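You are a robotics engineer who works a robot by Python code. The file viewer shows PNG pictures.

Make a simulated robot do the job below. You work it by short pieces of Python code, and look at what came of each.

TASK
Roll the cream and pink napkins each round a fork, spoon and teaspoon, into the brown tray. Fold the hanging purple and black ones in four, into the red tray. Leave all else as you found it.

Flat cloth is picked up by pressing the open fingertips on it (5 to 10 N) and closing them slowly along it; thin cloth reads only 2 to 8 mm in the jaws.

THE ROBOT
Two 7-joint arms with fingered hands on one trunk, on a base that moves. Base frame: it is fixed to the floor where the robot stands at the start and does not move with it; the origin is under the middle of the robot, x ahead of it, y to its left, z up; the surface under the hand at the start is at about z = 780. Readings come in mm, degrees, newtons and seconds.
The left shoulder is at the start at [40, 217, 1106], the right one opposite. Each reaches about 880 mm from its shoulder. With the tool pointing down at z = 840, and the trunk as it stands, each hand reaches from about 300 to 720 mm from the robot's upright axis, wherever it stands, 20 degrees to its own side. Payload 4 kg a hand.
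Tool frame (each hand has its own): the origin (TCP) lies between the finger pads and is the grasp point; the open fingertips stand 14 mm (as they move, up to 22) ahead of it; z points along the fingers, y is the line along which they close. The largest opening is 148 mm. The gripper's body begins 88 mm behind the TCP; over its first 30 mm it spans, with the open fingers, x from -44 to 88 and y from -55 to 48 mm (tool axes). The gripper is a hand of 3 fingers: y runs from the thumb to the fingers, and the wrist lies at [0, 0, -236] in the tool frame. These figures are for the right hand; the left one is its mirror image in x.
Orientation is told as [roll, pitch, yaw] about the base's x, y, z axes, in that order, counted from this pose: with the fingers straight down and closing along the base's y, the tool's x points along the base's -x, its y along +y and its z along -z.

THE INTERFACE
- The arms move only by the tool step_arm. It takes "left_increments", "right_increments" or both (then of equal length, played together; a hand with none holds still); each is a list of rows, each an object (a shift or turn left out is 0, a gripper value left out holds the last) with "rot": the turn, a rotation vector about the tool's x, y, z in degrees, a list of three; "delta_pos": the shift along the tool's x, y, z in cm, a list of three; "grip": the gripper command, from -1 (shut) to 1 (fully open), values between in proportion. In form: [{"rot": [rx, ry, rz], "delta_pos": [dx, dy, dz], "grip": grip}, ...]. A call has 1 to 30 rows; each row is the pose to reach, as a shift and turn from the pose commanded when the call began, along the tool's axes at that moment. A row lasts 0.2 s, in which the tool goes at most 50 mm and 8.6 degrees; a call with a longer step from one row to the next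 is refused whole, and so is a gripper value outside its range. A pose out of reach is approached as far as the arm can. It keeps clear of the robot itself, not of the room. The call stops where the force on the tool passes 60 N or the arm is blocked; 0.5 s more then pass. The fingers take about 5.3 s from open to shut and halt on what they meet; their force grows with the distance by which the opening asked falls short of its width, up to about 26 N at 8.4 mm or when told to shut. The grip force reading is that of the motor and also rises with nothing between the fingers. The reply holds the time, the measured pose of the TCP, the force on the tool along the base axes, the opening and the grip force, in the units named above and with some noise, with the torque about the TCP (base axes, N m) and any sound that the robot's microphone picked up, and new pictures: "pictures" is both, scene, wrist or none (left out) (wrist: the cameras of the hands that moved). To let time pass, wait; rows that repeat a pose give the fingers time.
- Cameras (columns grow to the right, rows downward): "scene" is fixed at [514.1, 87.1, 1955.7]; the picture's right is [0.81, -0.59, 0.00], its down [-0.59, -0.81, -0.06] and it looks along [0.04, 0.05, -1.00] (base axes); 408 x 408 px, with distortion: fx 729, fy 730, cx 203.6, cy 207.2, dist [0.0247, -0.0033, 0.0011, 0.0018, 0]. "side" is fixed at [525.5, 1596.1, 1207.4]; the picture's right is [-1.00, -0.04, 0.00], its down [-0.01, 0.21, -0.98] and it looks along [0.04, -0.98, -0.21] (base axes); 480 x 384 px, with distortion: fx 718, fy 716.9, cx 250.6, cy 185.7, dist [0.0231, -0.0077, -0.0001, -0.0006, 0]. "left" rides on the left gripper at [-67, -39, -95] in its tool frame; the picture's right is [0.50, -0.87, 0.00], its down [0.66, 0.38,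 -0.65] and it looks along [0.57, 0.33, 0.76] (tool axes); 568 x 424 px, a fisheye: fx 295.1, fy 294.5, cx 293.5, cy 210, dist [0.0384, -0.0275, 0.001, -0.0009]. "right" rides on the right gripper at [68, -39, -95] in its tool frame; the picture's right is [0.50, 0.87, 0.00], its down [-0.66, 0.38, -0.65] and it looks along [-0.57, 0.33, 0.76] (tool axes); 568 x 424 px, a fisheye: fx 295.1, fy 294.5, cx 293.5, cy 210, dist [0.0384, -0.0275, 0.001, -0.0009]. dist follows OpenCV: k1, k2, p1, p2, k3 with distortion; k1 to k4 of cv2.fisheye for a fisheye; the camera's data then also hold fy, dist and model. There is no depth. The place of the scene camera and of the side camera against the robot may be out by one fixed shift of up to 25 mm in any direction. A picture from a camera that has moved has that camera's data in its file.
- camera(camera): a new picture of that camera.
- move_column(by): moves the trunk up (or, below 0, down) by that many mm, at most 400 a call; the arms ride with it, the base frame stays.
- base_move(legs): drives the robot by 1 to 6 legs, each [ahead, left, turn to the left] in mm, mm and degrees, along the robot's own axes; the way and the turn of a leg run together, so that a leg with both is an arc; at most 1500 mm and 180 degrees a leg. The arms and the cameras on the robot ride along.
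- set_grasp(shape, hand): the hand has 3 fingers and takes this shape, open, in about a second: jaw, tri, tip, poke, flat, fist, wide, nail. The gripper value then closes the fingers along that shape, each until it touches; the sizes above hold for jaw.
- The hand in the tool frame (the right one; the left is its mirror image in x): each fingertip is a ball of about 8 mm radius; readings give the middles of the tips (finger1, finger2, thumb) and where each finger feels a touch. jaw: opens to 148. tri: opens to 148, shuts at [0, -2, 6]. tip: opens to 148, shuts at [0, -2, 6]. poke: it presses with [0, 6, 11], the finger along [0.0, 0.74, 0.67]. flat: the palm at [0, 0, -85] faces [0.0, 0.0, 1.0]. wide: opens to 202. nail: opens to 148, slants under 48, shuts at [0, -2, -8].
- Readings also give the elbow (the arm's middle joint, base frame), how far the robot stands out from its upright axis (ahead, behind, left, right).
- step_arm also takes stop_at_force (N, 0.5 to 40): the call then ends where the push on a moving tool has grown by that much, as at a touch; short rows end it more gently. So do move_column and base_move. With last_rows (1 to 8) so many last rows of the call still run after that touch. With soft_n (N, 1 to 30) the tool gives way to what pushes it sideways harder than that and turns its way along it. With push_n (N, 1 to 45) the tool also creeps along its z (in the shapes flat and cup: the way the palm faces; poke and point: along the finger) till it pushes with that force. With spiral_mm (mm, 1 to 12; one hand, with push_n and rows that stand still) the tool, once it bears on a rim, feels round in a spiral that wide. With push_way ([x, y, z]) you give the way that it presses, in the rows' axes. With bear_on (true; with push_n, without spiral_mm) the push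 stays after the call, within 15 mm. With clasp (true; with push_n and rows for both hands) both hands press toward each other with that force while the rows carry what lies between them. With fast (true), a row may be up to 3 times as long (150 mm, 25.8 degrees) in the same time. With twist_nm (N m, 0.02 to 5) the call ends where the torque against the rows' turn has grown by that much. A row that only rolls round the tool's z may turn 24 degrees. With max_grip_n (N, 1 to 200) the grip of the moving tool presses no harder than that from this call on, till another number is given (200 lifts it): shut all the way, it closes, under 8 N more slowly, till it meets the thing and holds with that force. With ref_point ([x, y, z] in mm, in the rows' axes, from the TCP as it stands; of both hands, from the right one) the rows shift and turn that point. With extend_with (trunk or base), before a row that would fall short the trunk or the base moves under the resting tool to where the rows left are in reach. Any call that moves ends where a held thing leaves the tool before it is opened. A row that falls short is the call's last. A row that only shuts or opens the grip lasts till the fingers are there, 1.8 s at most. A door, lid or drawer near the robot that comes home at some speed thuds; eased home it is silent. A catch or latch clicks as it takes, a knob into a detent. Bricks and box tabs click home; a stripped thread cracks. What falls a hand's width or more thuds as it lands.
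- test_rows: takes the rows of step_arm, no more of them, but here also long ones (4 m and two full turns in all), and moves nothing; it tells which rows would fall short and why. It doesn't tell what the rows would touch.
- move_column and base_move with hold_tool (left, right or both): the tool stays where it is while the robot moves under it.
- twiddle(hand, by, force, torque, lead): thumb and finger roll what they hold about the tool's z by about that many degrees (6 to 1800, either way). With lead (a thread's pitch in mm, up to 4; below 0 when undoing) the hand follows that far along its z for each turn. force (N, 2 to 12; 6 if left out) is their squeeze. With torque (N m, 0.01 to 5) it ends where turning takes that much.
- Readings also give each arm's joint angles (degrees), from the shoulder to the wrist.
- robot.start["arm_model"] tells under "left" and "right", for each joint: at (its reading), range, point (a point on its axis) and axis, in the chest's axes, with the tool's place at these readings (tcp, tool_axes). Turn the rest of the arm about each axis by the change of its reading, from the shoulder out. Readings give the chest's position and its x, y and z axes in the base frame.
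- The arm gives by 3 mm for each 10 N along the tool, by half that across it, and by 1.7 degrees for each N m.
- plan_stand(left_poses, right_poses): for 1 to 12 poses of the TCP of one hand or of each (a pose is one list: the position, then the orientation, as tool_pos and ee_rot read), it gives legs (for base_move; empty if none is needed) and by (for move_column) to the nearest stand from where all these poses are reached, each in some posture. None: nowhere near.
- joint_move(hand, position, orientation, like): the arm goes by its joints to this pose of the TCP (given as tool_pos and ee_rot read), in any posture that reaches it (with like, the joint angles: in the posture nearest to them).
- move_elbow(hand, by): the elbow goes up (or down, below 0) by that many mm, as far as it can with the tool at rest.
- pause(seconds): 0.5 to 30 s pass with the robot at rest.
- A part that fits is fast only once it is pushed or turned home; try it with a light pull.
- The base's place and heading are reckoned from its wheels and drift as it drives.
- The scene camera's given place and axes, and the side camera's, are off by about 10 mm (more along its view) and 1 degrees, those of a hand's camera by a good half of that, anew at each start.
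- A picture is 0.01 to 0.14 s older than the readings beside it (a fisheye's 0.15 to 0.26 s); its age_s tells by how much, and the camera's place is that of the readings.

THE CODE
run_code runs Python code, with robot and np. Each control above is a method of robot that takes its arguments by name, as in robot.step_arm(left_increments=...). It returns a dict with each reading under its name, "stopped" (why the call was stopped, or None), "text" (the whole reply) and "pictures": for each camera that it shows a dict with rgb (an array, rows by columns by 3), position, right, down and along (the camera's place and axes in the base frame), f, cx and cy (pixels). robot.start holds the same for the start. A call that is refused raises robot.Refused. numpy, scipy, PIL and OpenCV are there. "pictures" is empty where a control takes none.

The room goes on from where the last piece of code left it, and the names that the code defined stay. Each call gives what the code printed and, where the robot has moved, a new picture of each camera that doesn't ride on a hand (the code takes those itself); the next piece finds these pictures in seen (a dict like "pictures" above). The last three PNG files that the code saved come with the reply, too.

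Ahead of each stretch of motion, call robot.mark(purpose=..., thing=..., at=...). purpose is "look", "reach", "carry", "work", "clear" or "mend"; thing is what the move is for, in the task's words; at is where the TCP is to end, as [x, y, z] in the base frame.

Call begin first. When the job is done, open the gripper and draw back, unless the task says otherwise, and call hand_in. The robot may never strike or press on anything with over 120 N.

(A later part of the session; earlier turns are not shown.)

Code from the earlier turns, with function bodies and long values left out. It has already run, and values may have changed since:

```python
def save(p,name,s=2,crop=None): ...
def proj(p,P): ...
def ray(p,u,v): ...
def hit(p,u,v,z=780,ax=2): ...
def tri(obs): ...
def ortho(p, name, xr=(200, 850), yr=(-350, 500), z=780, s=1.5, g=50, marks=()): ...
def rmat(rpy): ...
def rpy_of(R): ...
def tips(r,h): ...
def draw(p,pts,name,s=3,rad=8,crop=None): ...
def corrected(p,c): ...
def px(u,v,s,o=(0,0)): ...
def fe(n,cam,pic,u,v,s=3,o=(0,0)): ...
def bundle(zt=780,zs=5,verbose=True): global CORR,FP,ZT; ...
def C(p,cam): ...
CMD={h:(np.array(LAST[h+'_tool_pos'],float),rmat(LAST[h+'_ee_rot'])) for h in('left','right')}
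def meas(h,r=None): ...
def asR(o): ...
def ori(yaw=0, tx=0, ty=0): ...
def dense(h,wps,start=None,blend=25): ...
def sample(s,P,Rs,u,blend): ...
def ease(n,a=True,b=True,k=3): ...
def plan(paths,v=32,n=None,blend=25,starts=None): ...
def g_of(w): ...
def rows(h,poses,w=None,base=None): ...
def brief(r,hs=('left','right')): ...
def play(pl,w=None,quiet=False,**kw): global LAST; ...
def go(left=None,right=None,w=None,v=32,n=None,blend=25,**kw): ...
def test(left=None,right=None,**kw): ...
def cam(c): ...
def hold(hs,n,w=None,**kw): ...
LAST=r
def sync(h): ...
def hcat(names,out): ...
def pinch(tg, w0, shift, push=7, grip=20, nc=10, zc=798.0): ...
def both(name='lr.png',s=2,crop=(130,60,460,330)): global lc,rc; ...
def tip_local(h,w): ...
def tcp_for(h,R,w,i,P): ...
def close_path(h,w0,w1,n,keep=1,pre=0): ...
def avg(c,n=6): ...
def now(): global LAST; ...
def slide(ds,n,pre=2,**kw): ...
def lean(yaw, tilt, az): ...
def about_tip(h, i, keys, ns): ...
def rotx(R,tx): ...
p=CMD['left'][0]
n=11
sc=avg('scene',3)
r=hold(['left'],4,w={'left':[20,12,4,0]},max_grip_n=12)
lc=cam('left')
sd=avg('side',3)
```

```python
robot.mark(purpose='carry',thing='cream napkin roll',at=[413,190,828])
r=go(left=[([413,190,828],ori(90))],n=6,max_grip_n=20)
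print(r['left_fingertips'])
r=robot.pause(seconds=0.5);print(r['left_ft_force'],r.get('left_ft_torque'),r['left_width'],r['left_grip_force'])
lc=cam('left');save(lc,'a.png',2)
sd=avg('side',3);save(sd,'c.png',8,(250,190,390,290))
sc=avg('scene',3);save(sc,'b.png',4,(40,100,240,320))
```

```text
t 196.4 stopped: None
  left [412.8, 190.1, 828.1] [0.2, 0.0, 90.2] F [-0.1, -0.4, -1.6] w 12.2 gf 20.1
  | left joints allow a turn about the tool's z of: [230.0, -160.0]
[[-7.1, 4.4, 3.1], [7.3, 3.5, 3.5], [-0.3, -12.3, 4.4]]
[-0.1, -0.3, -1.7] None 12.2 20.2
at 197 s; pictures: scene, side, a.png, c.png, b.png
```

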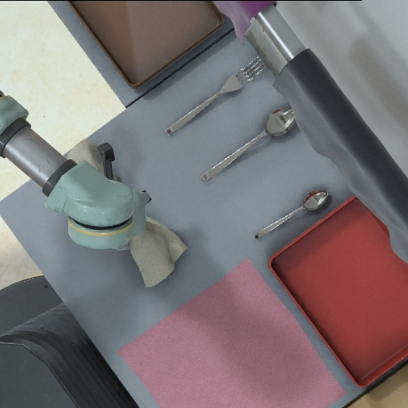

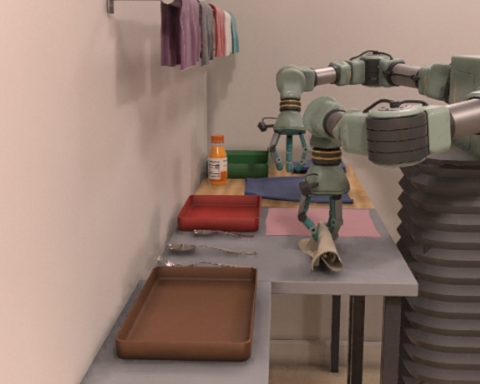

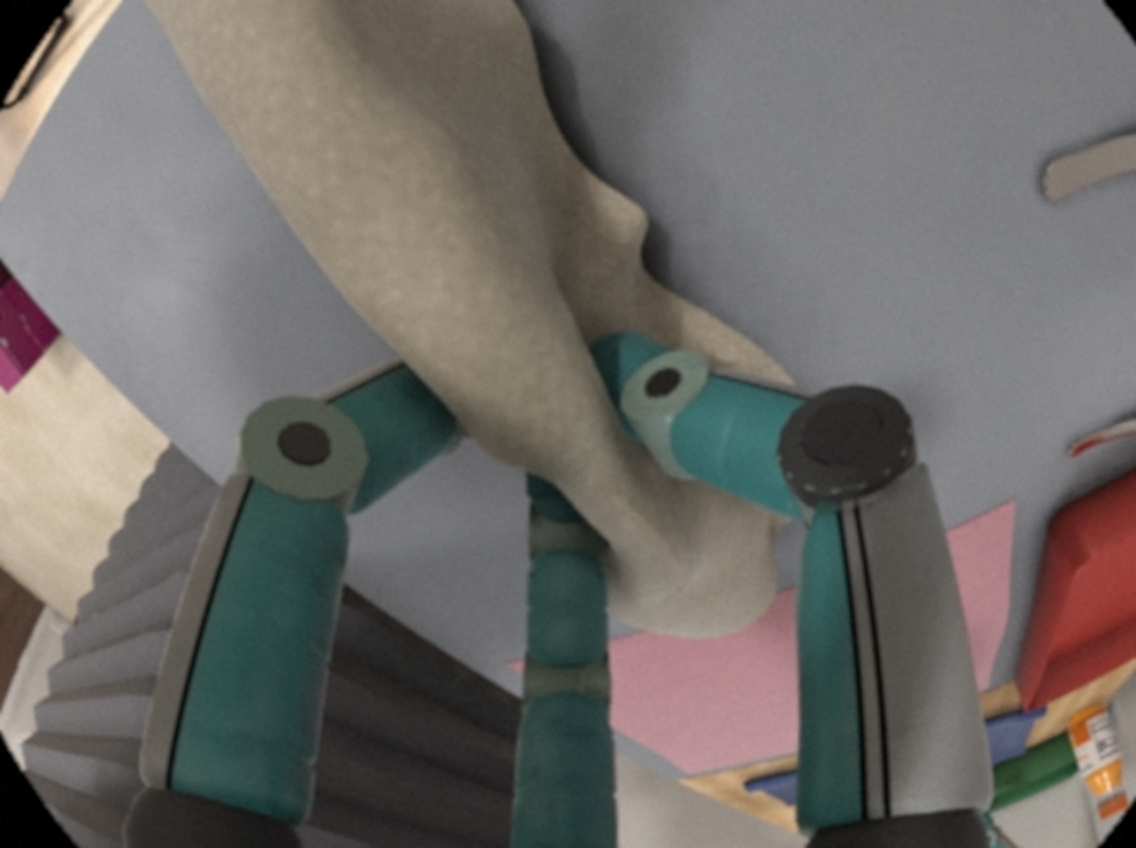

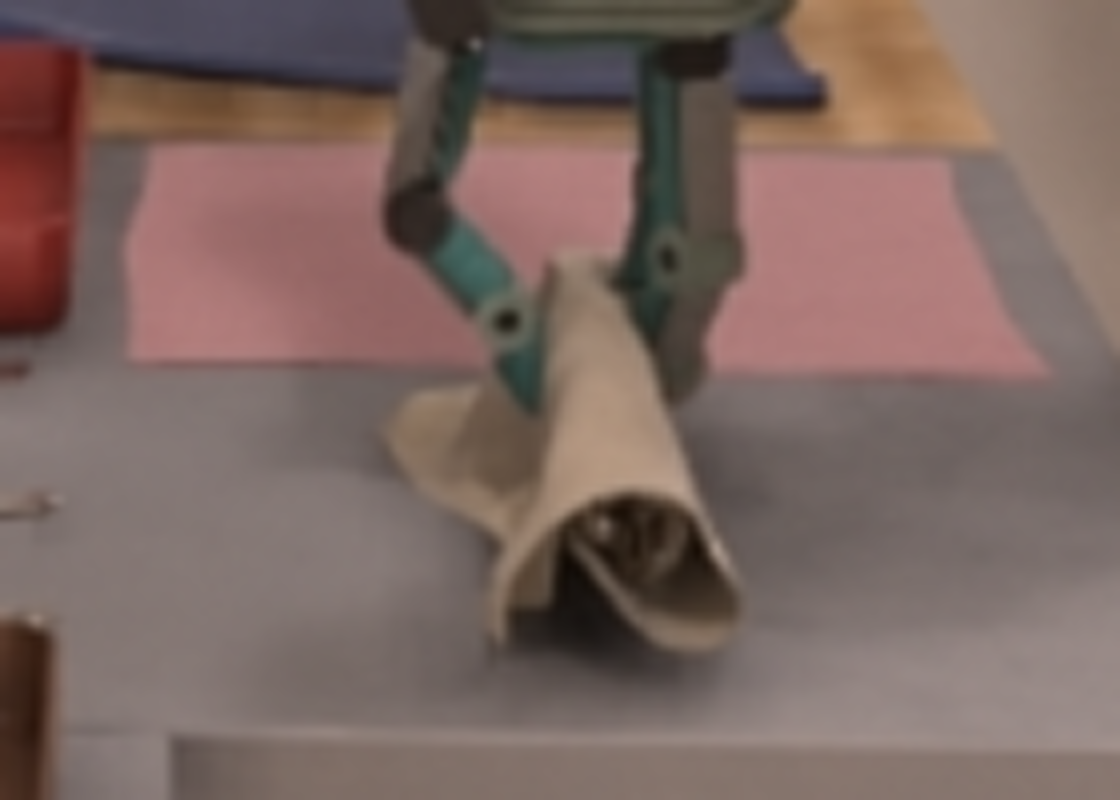

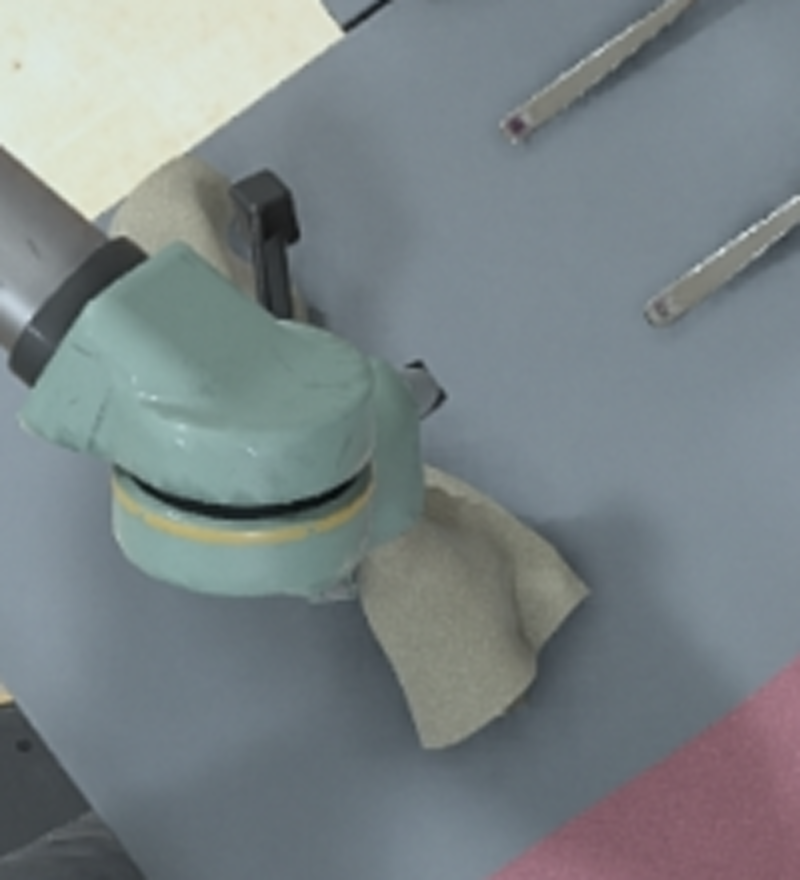

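```python
import io,contextlib
def ok(left=None,right=None):
    with contextlib.redirect_stdout(io.StringIO()):
        t=test(left,right)
    return t.startswith('every') or 'every' in t[:40], t
for x,z in[(560,866),(590,850),(620,830),(650,812),(665,802),(675,802)]:
    for tx in range(-15,45,3):
        o,t=ok(left=[([500,450,866],ori(90)),([x,510,z],ori(90,tx))])
        if o: print(x,z,'min tx',tx);break
    else: print(x,z,t)
print(LAST['text'])
sc=avg('scene',4);ortho(sc,'a.png',(500,780),(300,720),806,2.5)
```

```text
560 866 min tx -12
590 850 min tx -6
620 830 min tx 3
650 812 min tx 9
665 802 min tx 15
675 802 min tx 15
clock: 196.4
left_tool_pos: [412.8, 190.1, 828.1]
left_ee_rot: [0.2, 0.0, 90.2]
left_ft_force: [-0.1, -0.4, -1.6]
left_wrist_torque: [0.06, -0.02, -0.01]
left_width: 12.2
left_grip_force: 20.1
left_shape: jaw
left_fingertips: [[-7.1, 4.4, 3.1], [7.3, 3.5, 3.5], [-0.3, -12.3, 4.4]]
left_joint angles: [82.6, 45.1, -88.0, 122.0, -131.5, 109.5, 41.7]
left_elbow: [317.0, 454.0, 1069.0]
right_tool_pos: [478.4, -345.4, 878.0]
right_ee_rot: [-8.0, -13.0, 120.5]
right_ft_force: [0.7, -0.2, -0.2]
right_wrist_torque: [0.02, 0.1, 0.02]
right_width: 39.0
right_grip_force: 0.0
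right_shape: jaw
right_fingertips: [[23.7, 14.3, 6.3], [-23.9, 14.0, 5.8], [-0.3, -28.2, 5.8]]
right_joint angles: [101.6, 64.0, -105.6, 98.0, -99.6, 90.2, -25.4]
right_elbow: [224.0, -532.0, 1134.0]
left joints allow a turn about the tool's z of: [230.0, -160.0]
trunk travel left (down, up): [-275.0, 231.0]
robot x, y, heading: [-1.4, 2.6, 0.2]
stands out: [570.0, 280.0, 520.0, 600.0]
chest position: [4.7, -0.7, 1103.8]
chest axes: [[1.0, 0.0, -0.0043], [0.0, 1.0, 0.0006], [0.0043, -0.0006, 1.0]]
at 197 s; pictures: scene, side, a.png
```

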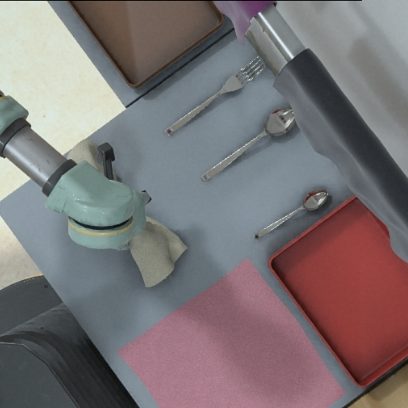

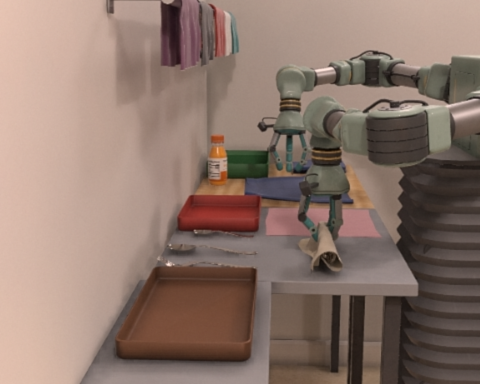

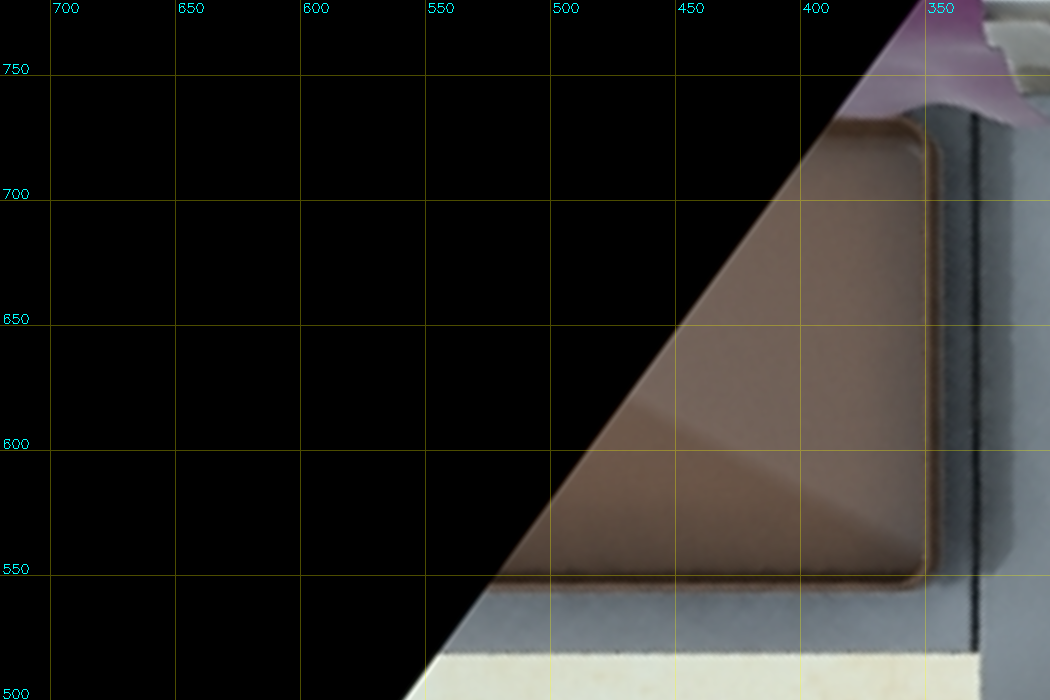

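```python
robot.mark(purpose='carry',thing='cream napkin roll',at=[560,510,850])
r=go(left=[([418,230,858],ori(90)),([490,490,860],ori(90,-6)),([520,510,856],ori(90,-8)),([560,510,850],ori(90,-8))],v=26,blend=35)
print(r['left_wrist_torque'])
lc=cam('left');save(lc,'a.png',2)
sd=avg('side',3);save(sd,'c.png',6,(110,220,300,370))
```

```text
t 202.0 stopped: None
  left [560.4, 510.2, 850.5] [7.9, -0.2, 90.1] F [-0.8, -0.1, -1.2] w 12.2 gf 20.6
  | left joints allow a turn about the tool's z of: [130.0, -230.0]
[0.0, -0.07, 0.0]
at 202 s; pictures: scene, side, a.png, c.png
```

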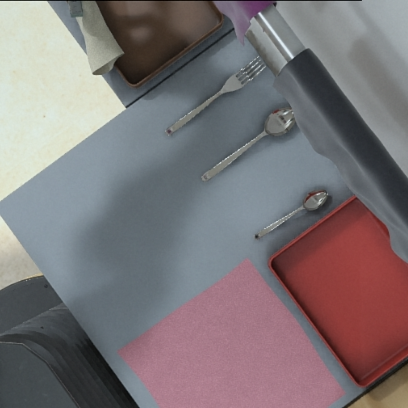

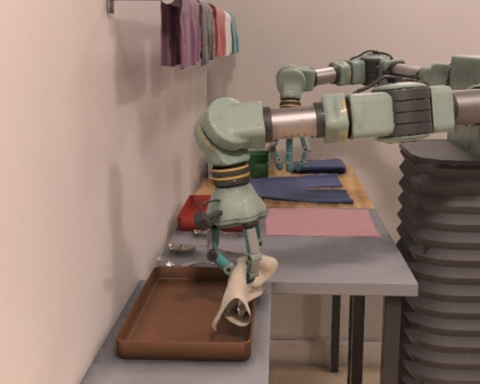

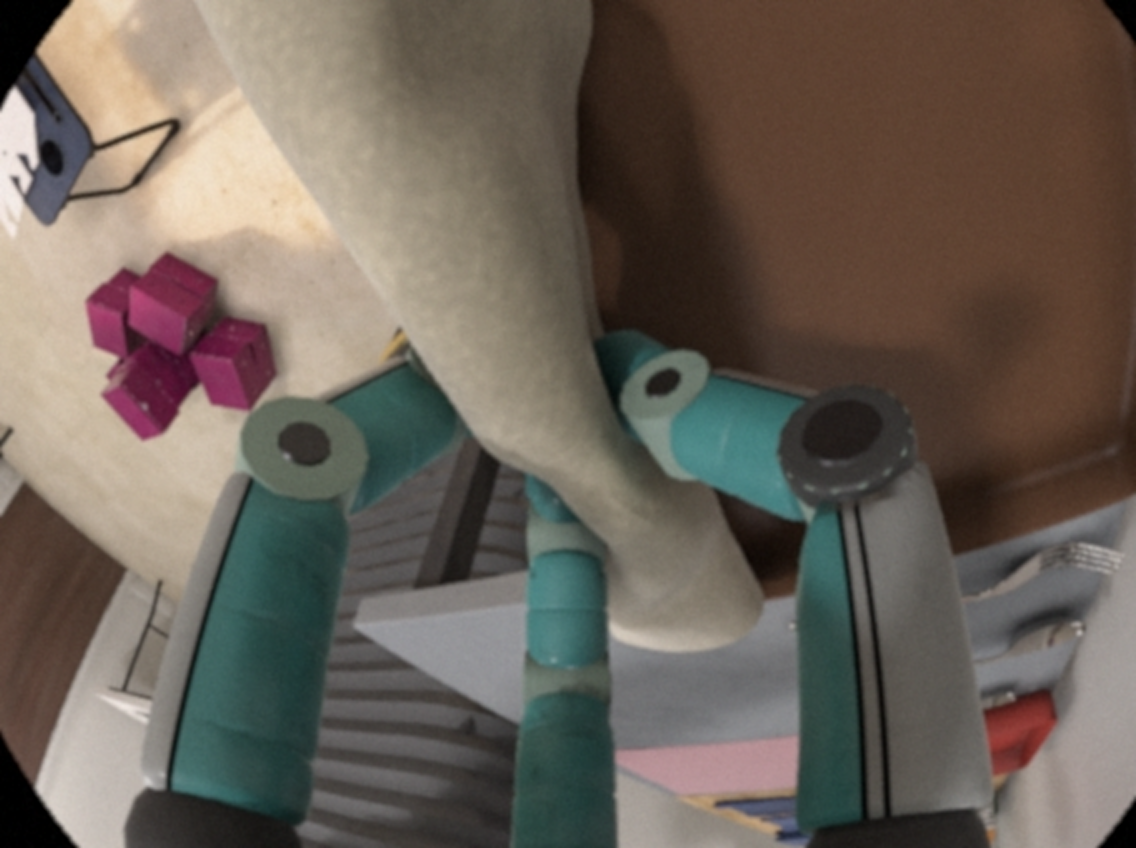

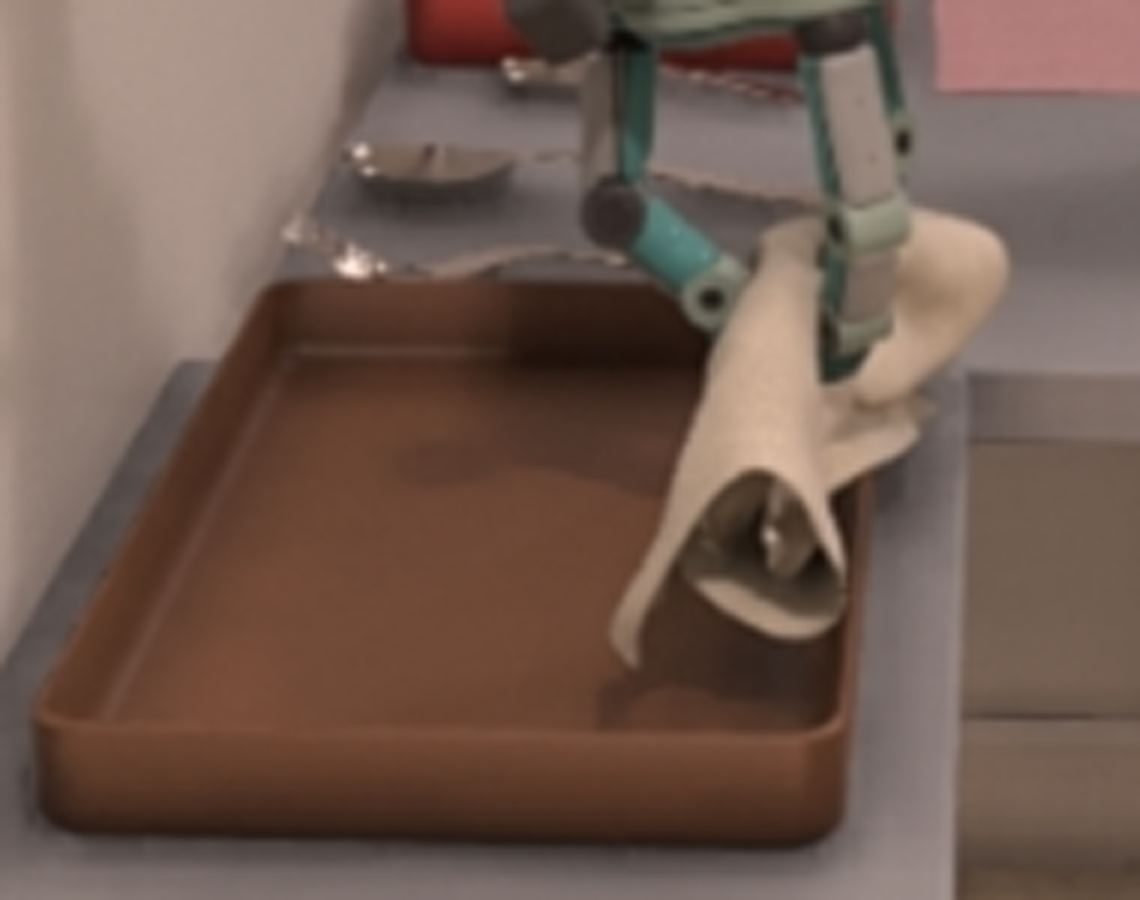

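```python
for nm,(u,v),y in[('top L',(760,468),646),('bot L',(800,640),646),('tail L',(632,668),646),('top R',(960,212),380)]:
    print(nm,hit(sd,*px(u,v,6,(110,220)),y,1).round(0))
robot.mark(purpose='carry',thing='cream napkin roll',at=[625,510,826])
r=go(left=[([590,510,843],ori(90,-2)),([625,510,826],ori(90,6))],v=14,blend=20)
print(r['left_wrist_torque'])
lc=cam('left');save(lc,'a.png',2)
sd=avg('side',3);save(sd,'c.png',6,(110,220,300,370))
sc=avg('scene',3);ortho(sc,'b.png',(500,780),(300,720),815,2.5)
```

```text
top L [565. 646. 860.]
bot L [556. 646. 818.]
tail L [596. 646. 810.]
top R [522. 380. 842.]
t 204.2 stopped: None
  left [625.8, 510.1, 826.4] [-6.0, -0.1, 90.1] F [-0.2, -0.1, -0.2] w 12.2 gf 19.8
  | left joints allow a turn about the tool's z of: [130.0, -210.0]
[0.0, 0.0, -0.01]
at 207 s; pictures: scene, side, a.png, c.png, b.png
```

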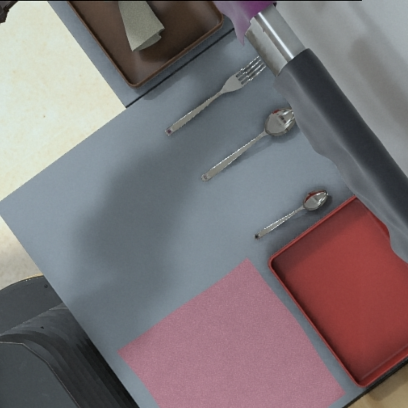

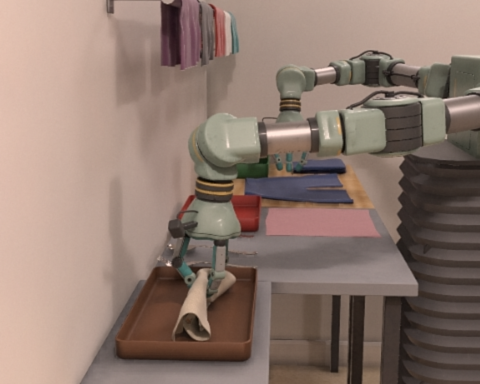

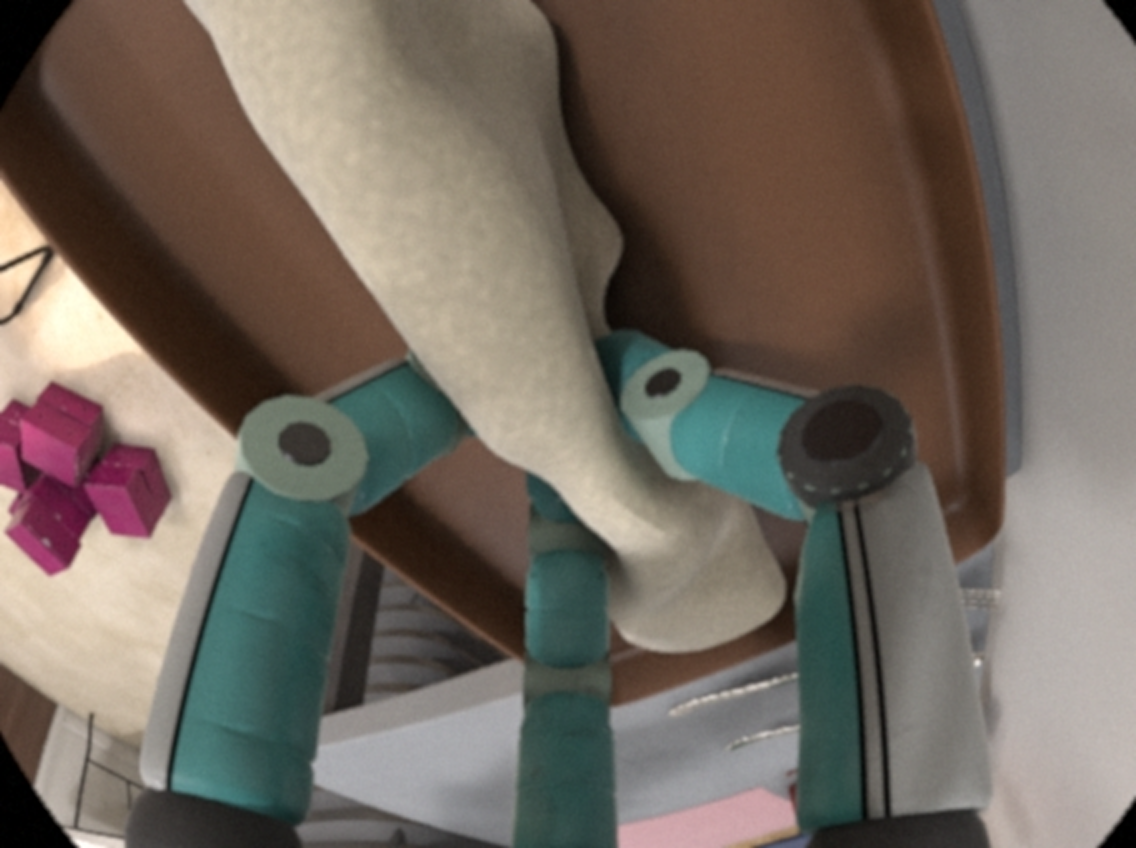

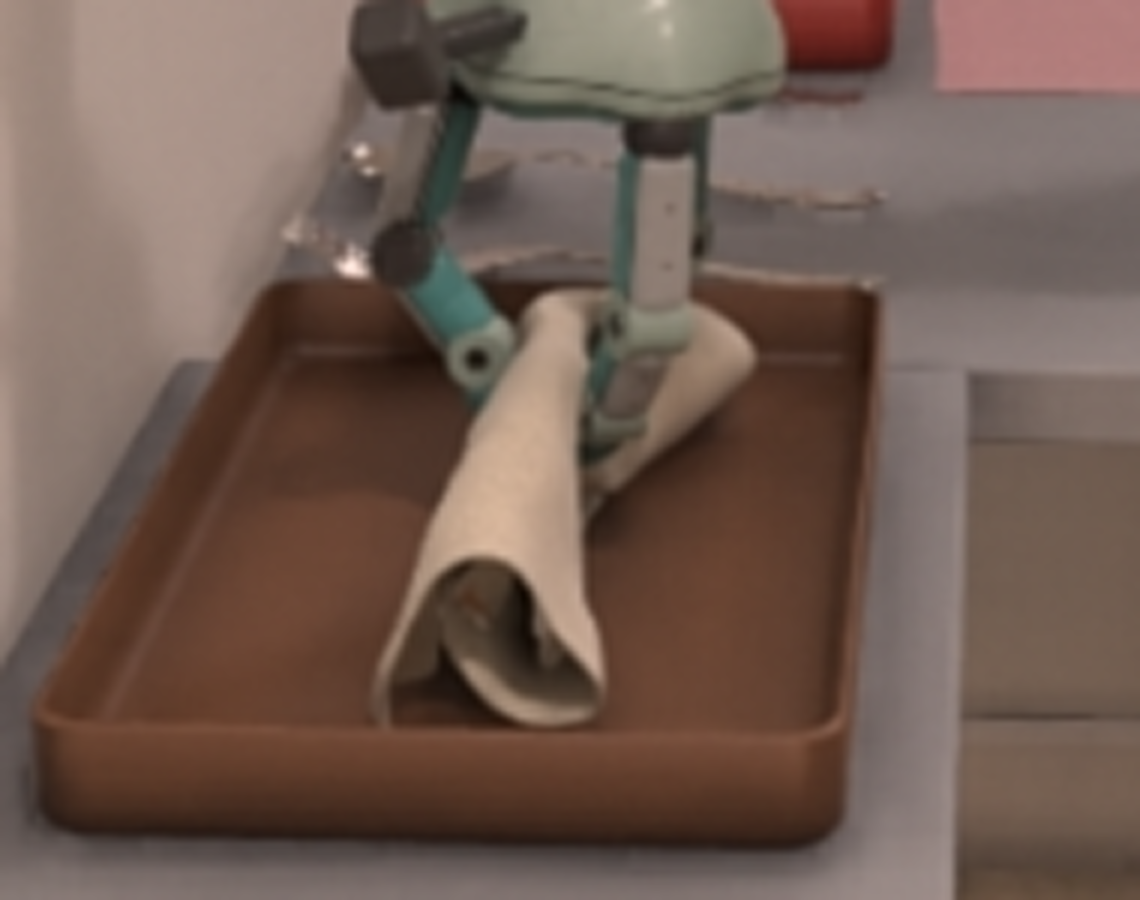

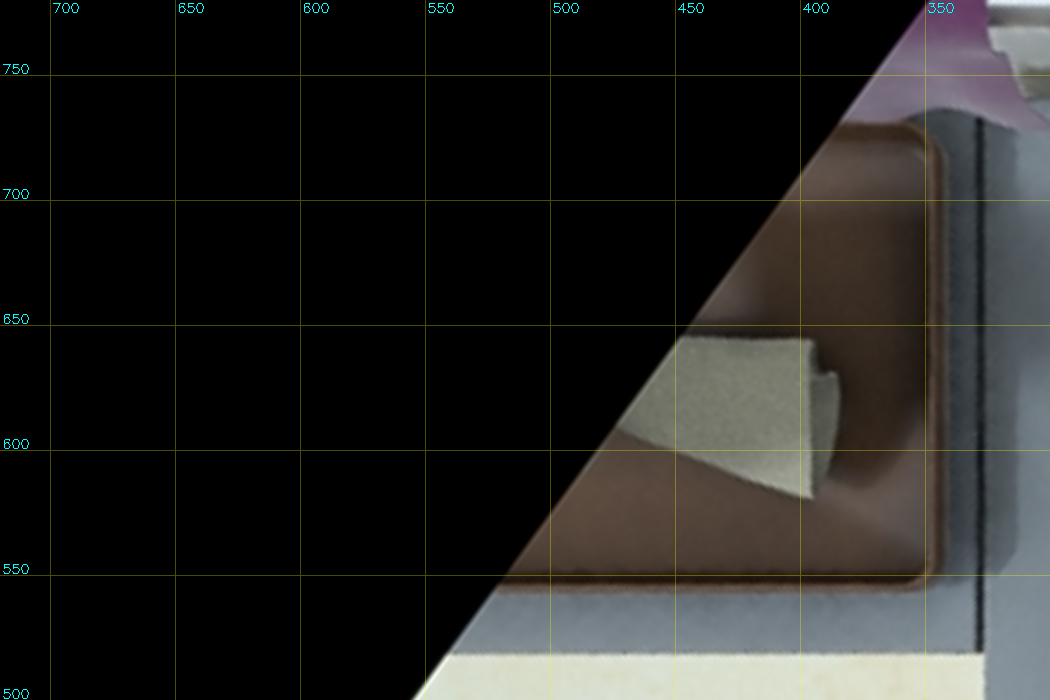

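```python
robot.mark(purpose='carry',thing='cream napkin roll',at=[682,505,804])
print(ok(left=[([655,507,817],ori(90,13)),([682,505,804],ori(90,19))]))
r=go(left=[([655,507,817],ori(90,13)),([682,505,804],ori(90,19))],v=12,blend=15)
print(r['left_wrist_torque'])
lc=cam('left');save(lc,'a.png',2)
sd=avg('side',3);save(sd,'c.png',6,(110,220,300,370))
sc=avg('scene',3);ortho(sc,'b.png',(500,780),(300,720),800,2.5)
```

```text
(True, 'every row is in reach\nleft fingertips at the last pose, as now bent (base frame): [[680.0, 512.0, 800.0], [679.0, 498.0, 801.0], [695.0, 505.0, 805.0]]')
t 209.4 stopped: None
  left [682.8, 504.4, 809.1] [-19.2, -0.1, 89.9] F [-2.1, 0.0, 9.0] w 12.2 gf 19.3
  | left joints allow a turn about the tool's z of: [140.0, -210.0]
[0.01, 0.11, -0.03]
at 210 s; pictures: scene, side, a.png, c.png, b.png
```

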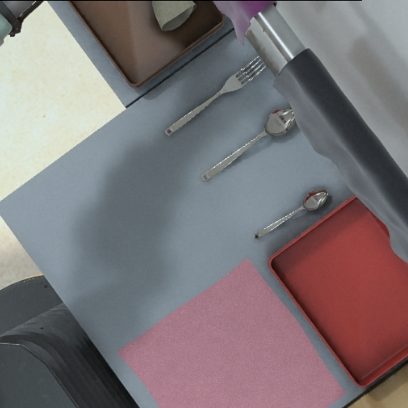

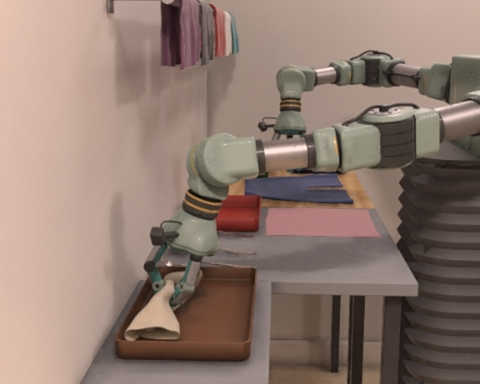

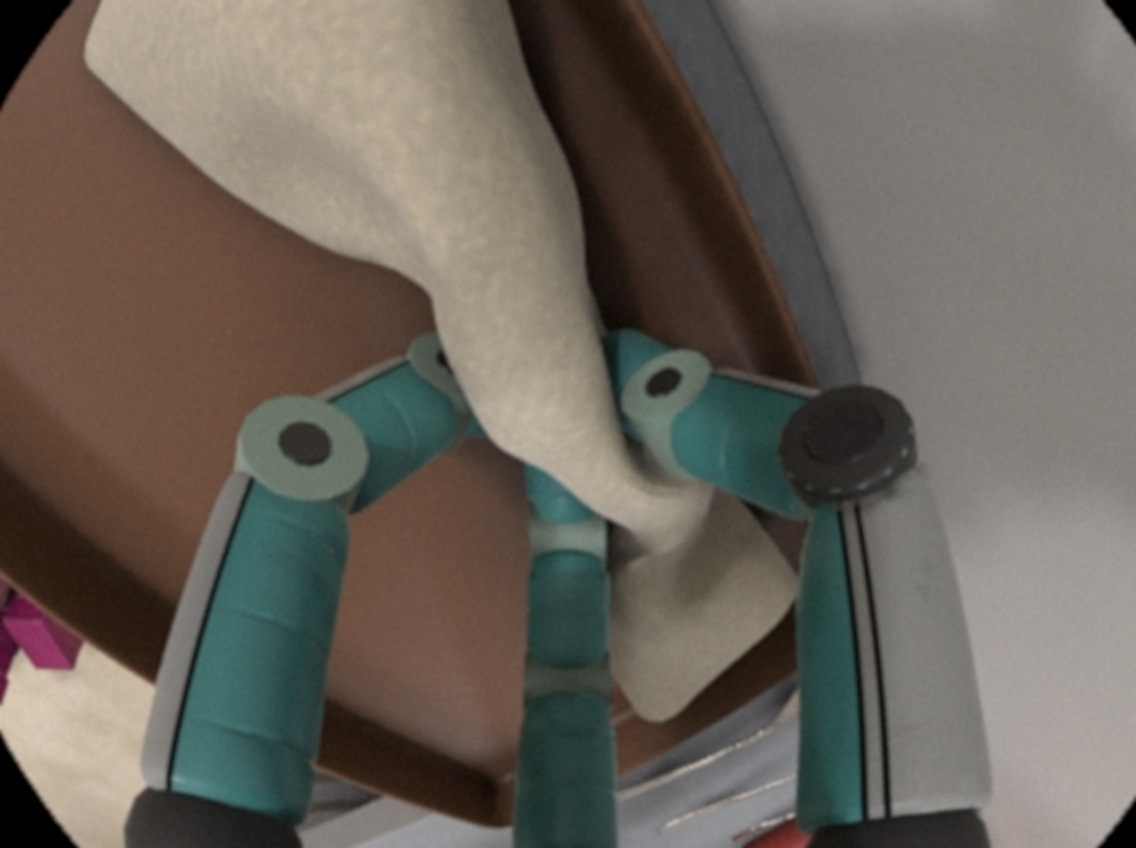

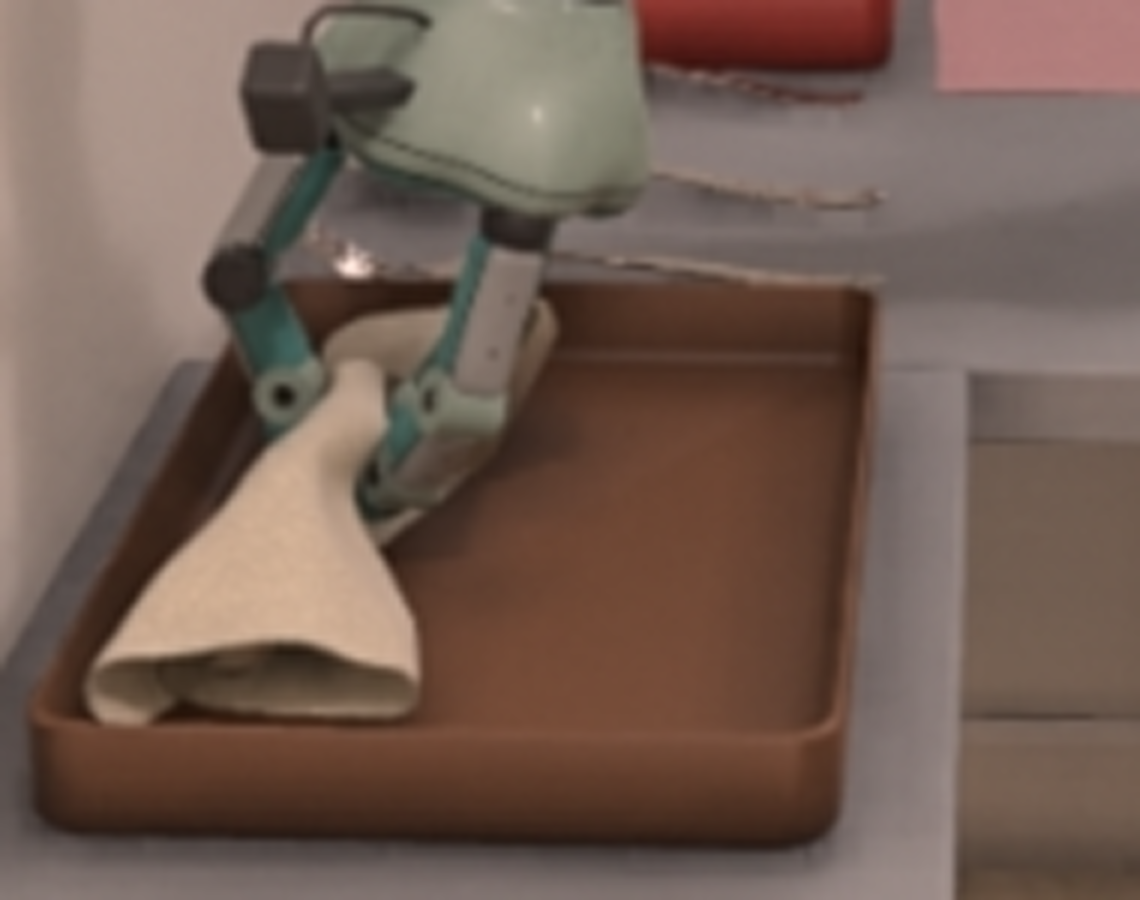

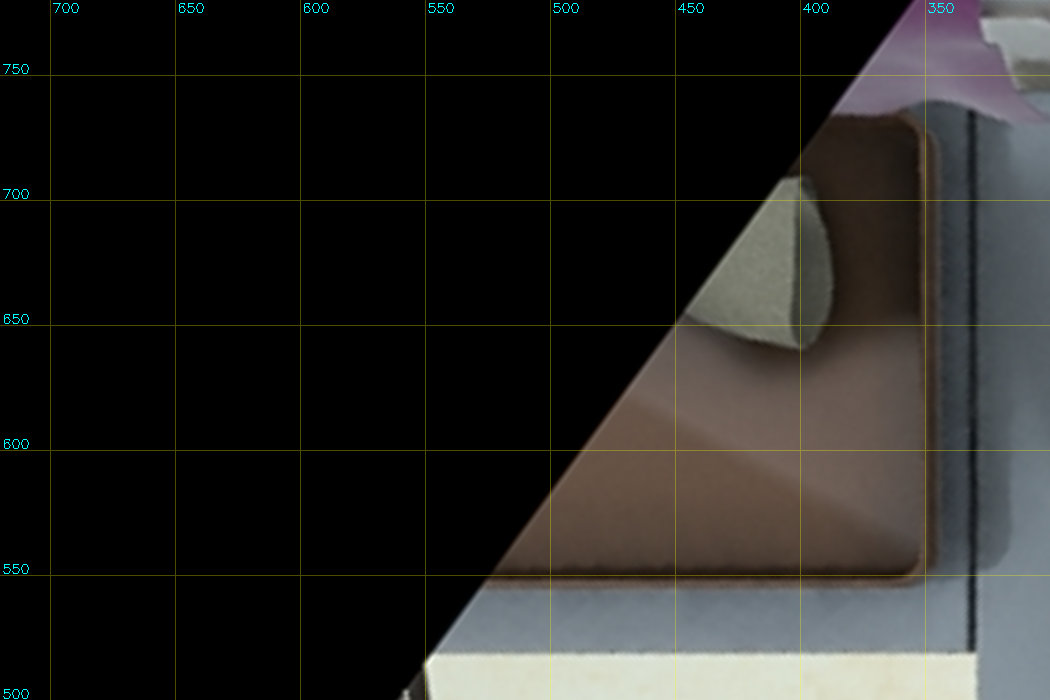

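```python
robot.mark(purpose='clear',thing='cream napkin roll',at=[668,505,852])
R=ori(90,19)
ps=[(np.array([682,505,z],float),R) for z in (808,809,810,810,811)]
r=play({'left':ps},{'left':[14,24,34,44,52]},max_grip_n=26)
r=go(left=[([667,505,855],R)],w={'left':52},v=16)
lc=cam('left');save(lc,'a.png',2)
sd=avg('side',3);save(sd,'c.png',6,(110,220,300,370))
```

```text
t 212.6 stopped: None
  left [682.2, 504.4, 812.0] [-19.0, -0.2, 89.9] F [0.0, 0.0, 0.5] w 50.7 gf 0.0
  | left joints allow a turn about the tool's z of: [140.0, -210.0]
t 214.2 stopped: None
  left [666.9, 504.4, 855.2] [-19.0, -0.3, 89.9] F [-0.1, -0.1, 0.0] w 50.7 gf 0.0
  | left joints allow a turn about the tool's z of: [140.0, -210.0]
at 214 s; pictures: scene, side, a.png, c.png
```

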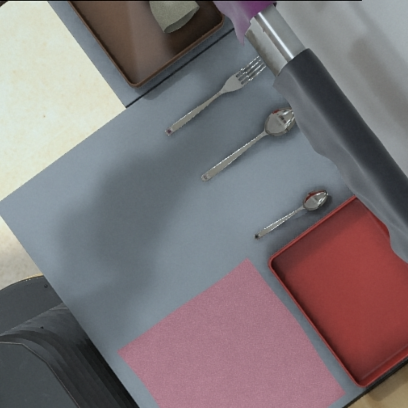

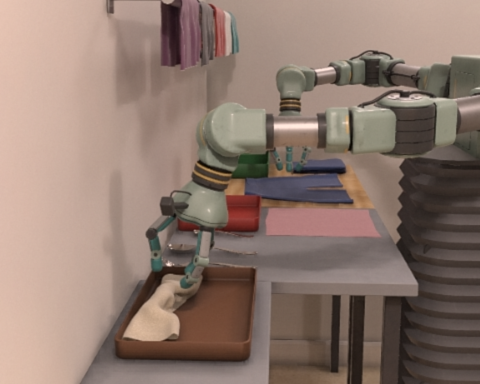

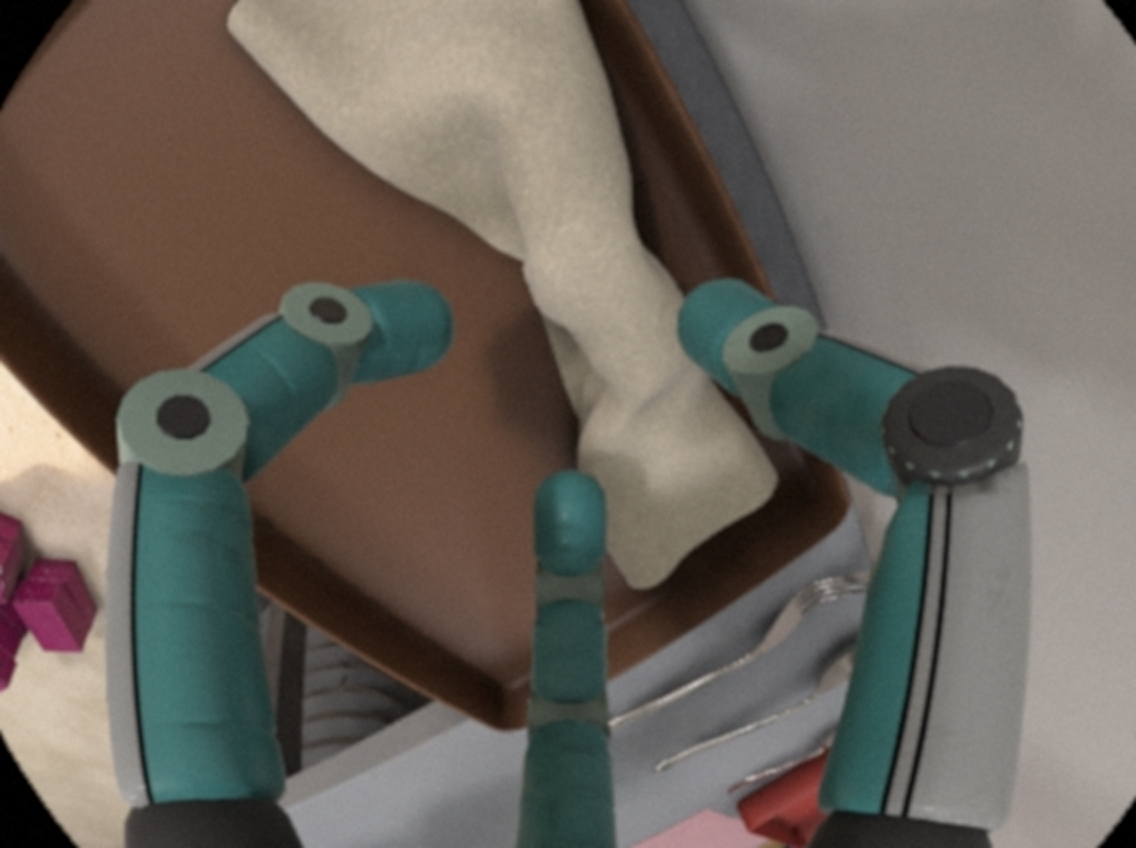

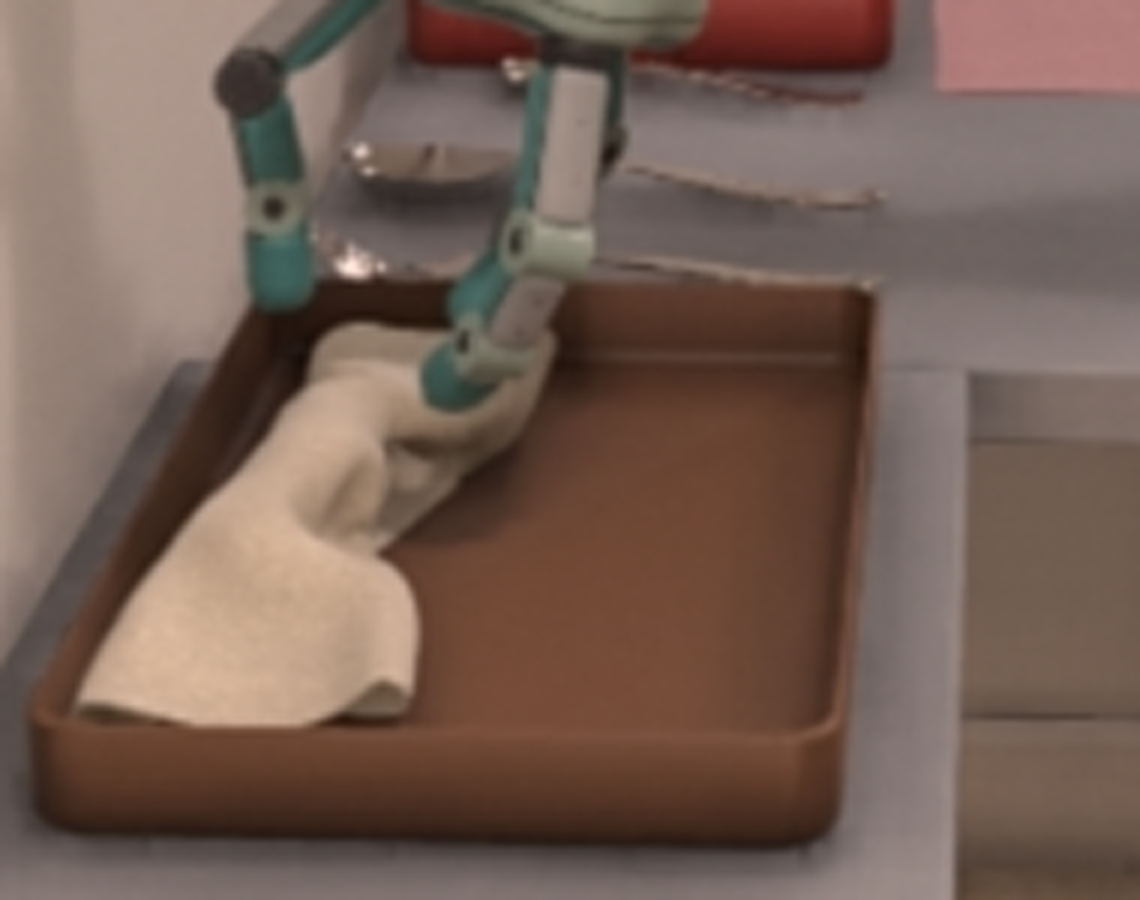

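```python
ortho(lc,'b.png',(520,760),(330,700),800,2.5)
robot.mark(purpose='reach',thing='fork',at=[640,255.5,818])
path=[([645,420,858],ori(120,10)),([638,290,845],ori(172,0)),([640,255.5,818],ori(180))]
print(ok(left=path))
r=go(left=path,w={'left':25},v=32,blend=25)
lc=cam('left');save(lc,'c.png',2)
ortho(lc,'a.png',(570,710),(200,320),790,6,g=10)
print(tips(r,'left').round(1))
```

```text
(True, 'every row is in reach\nleft fingertips at the last pose, as now bent (base frame): [[610.0, 239.0, 812.0], [669.0, 238.0, 812.0], [640.0, 289.0, 812.0]]')
t 218.8 stopped: None
  left [639.7, 255.7, 817.9] [-0.1, 0.2, -180.0] F [-0.2, -0.3, 0.3] w 25.0 gf 0.0
  | left joints allow a turn about the tool's z of: [260.0, -100.0]
[[621.7 245.2 812.6]
 [657.7 245.3 811.8]
 [639.6 275.5 812.2]]
at 219 s; pictures: scene, side, b.png, c.png, a.png
```

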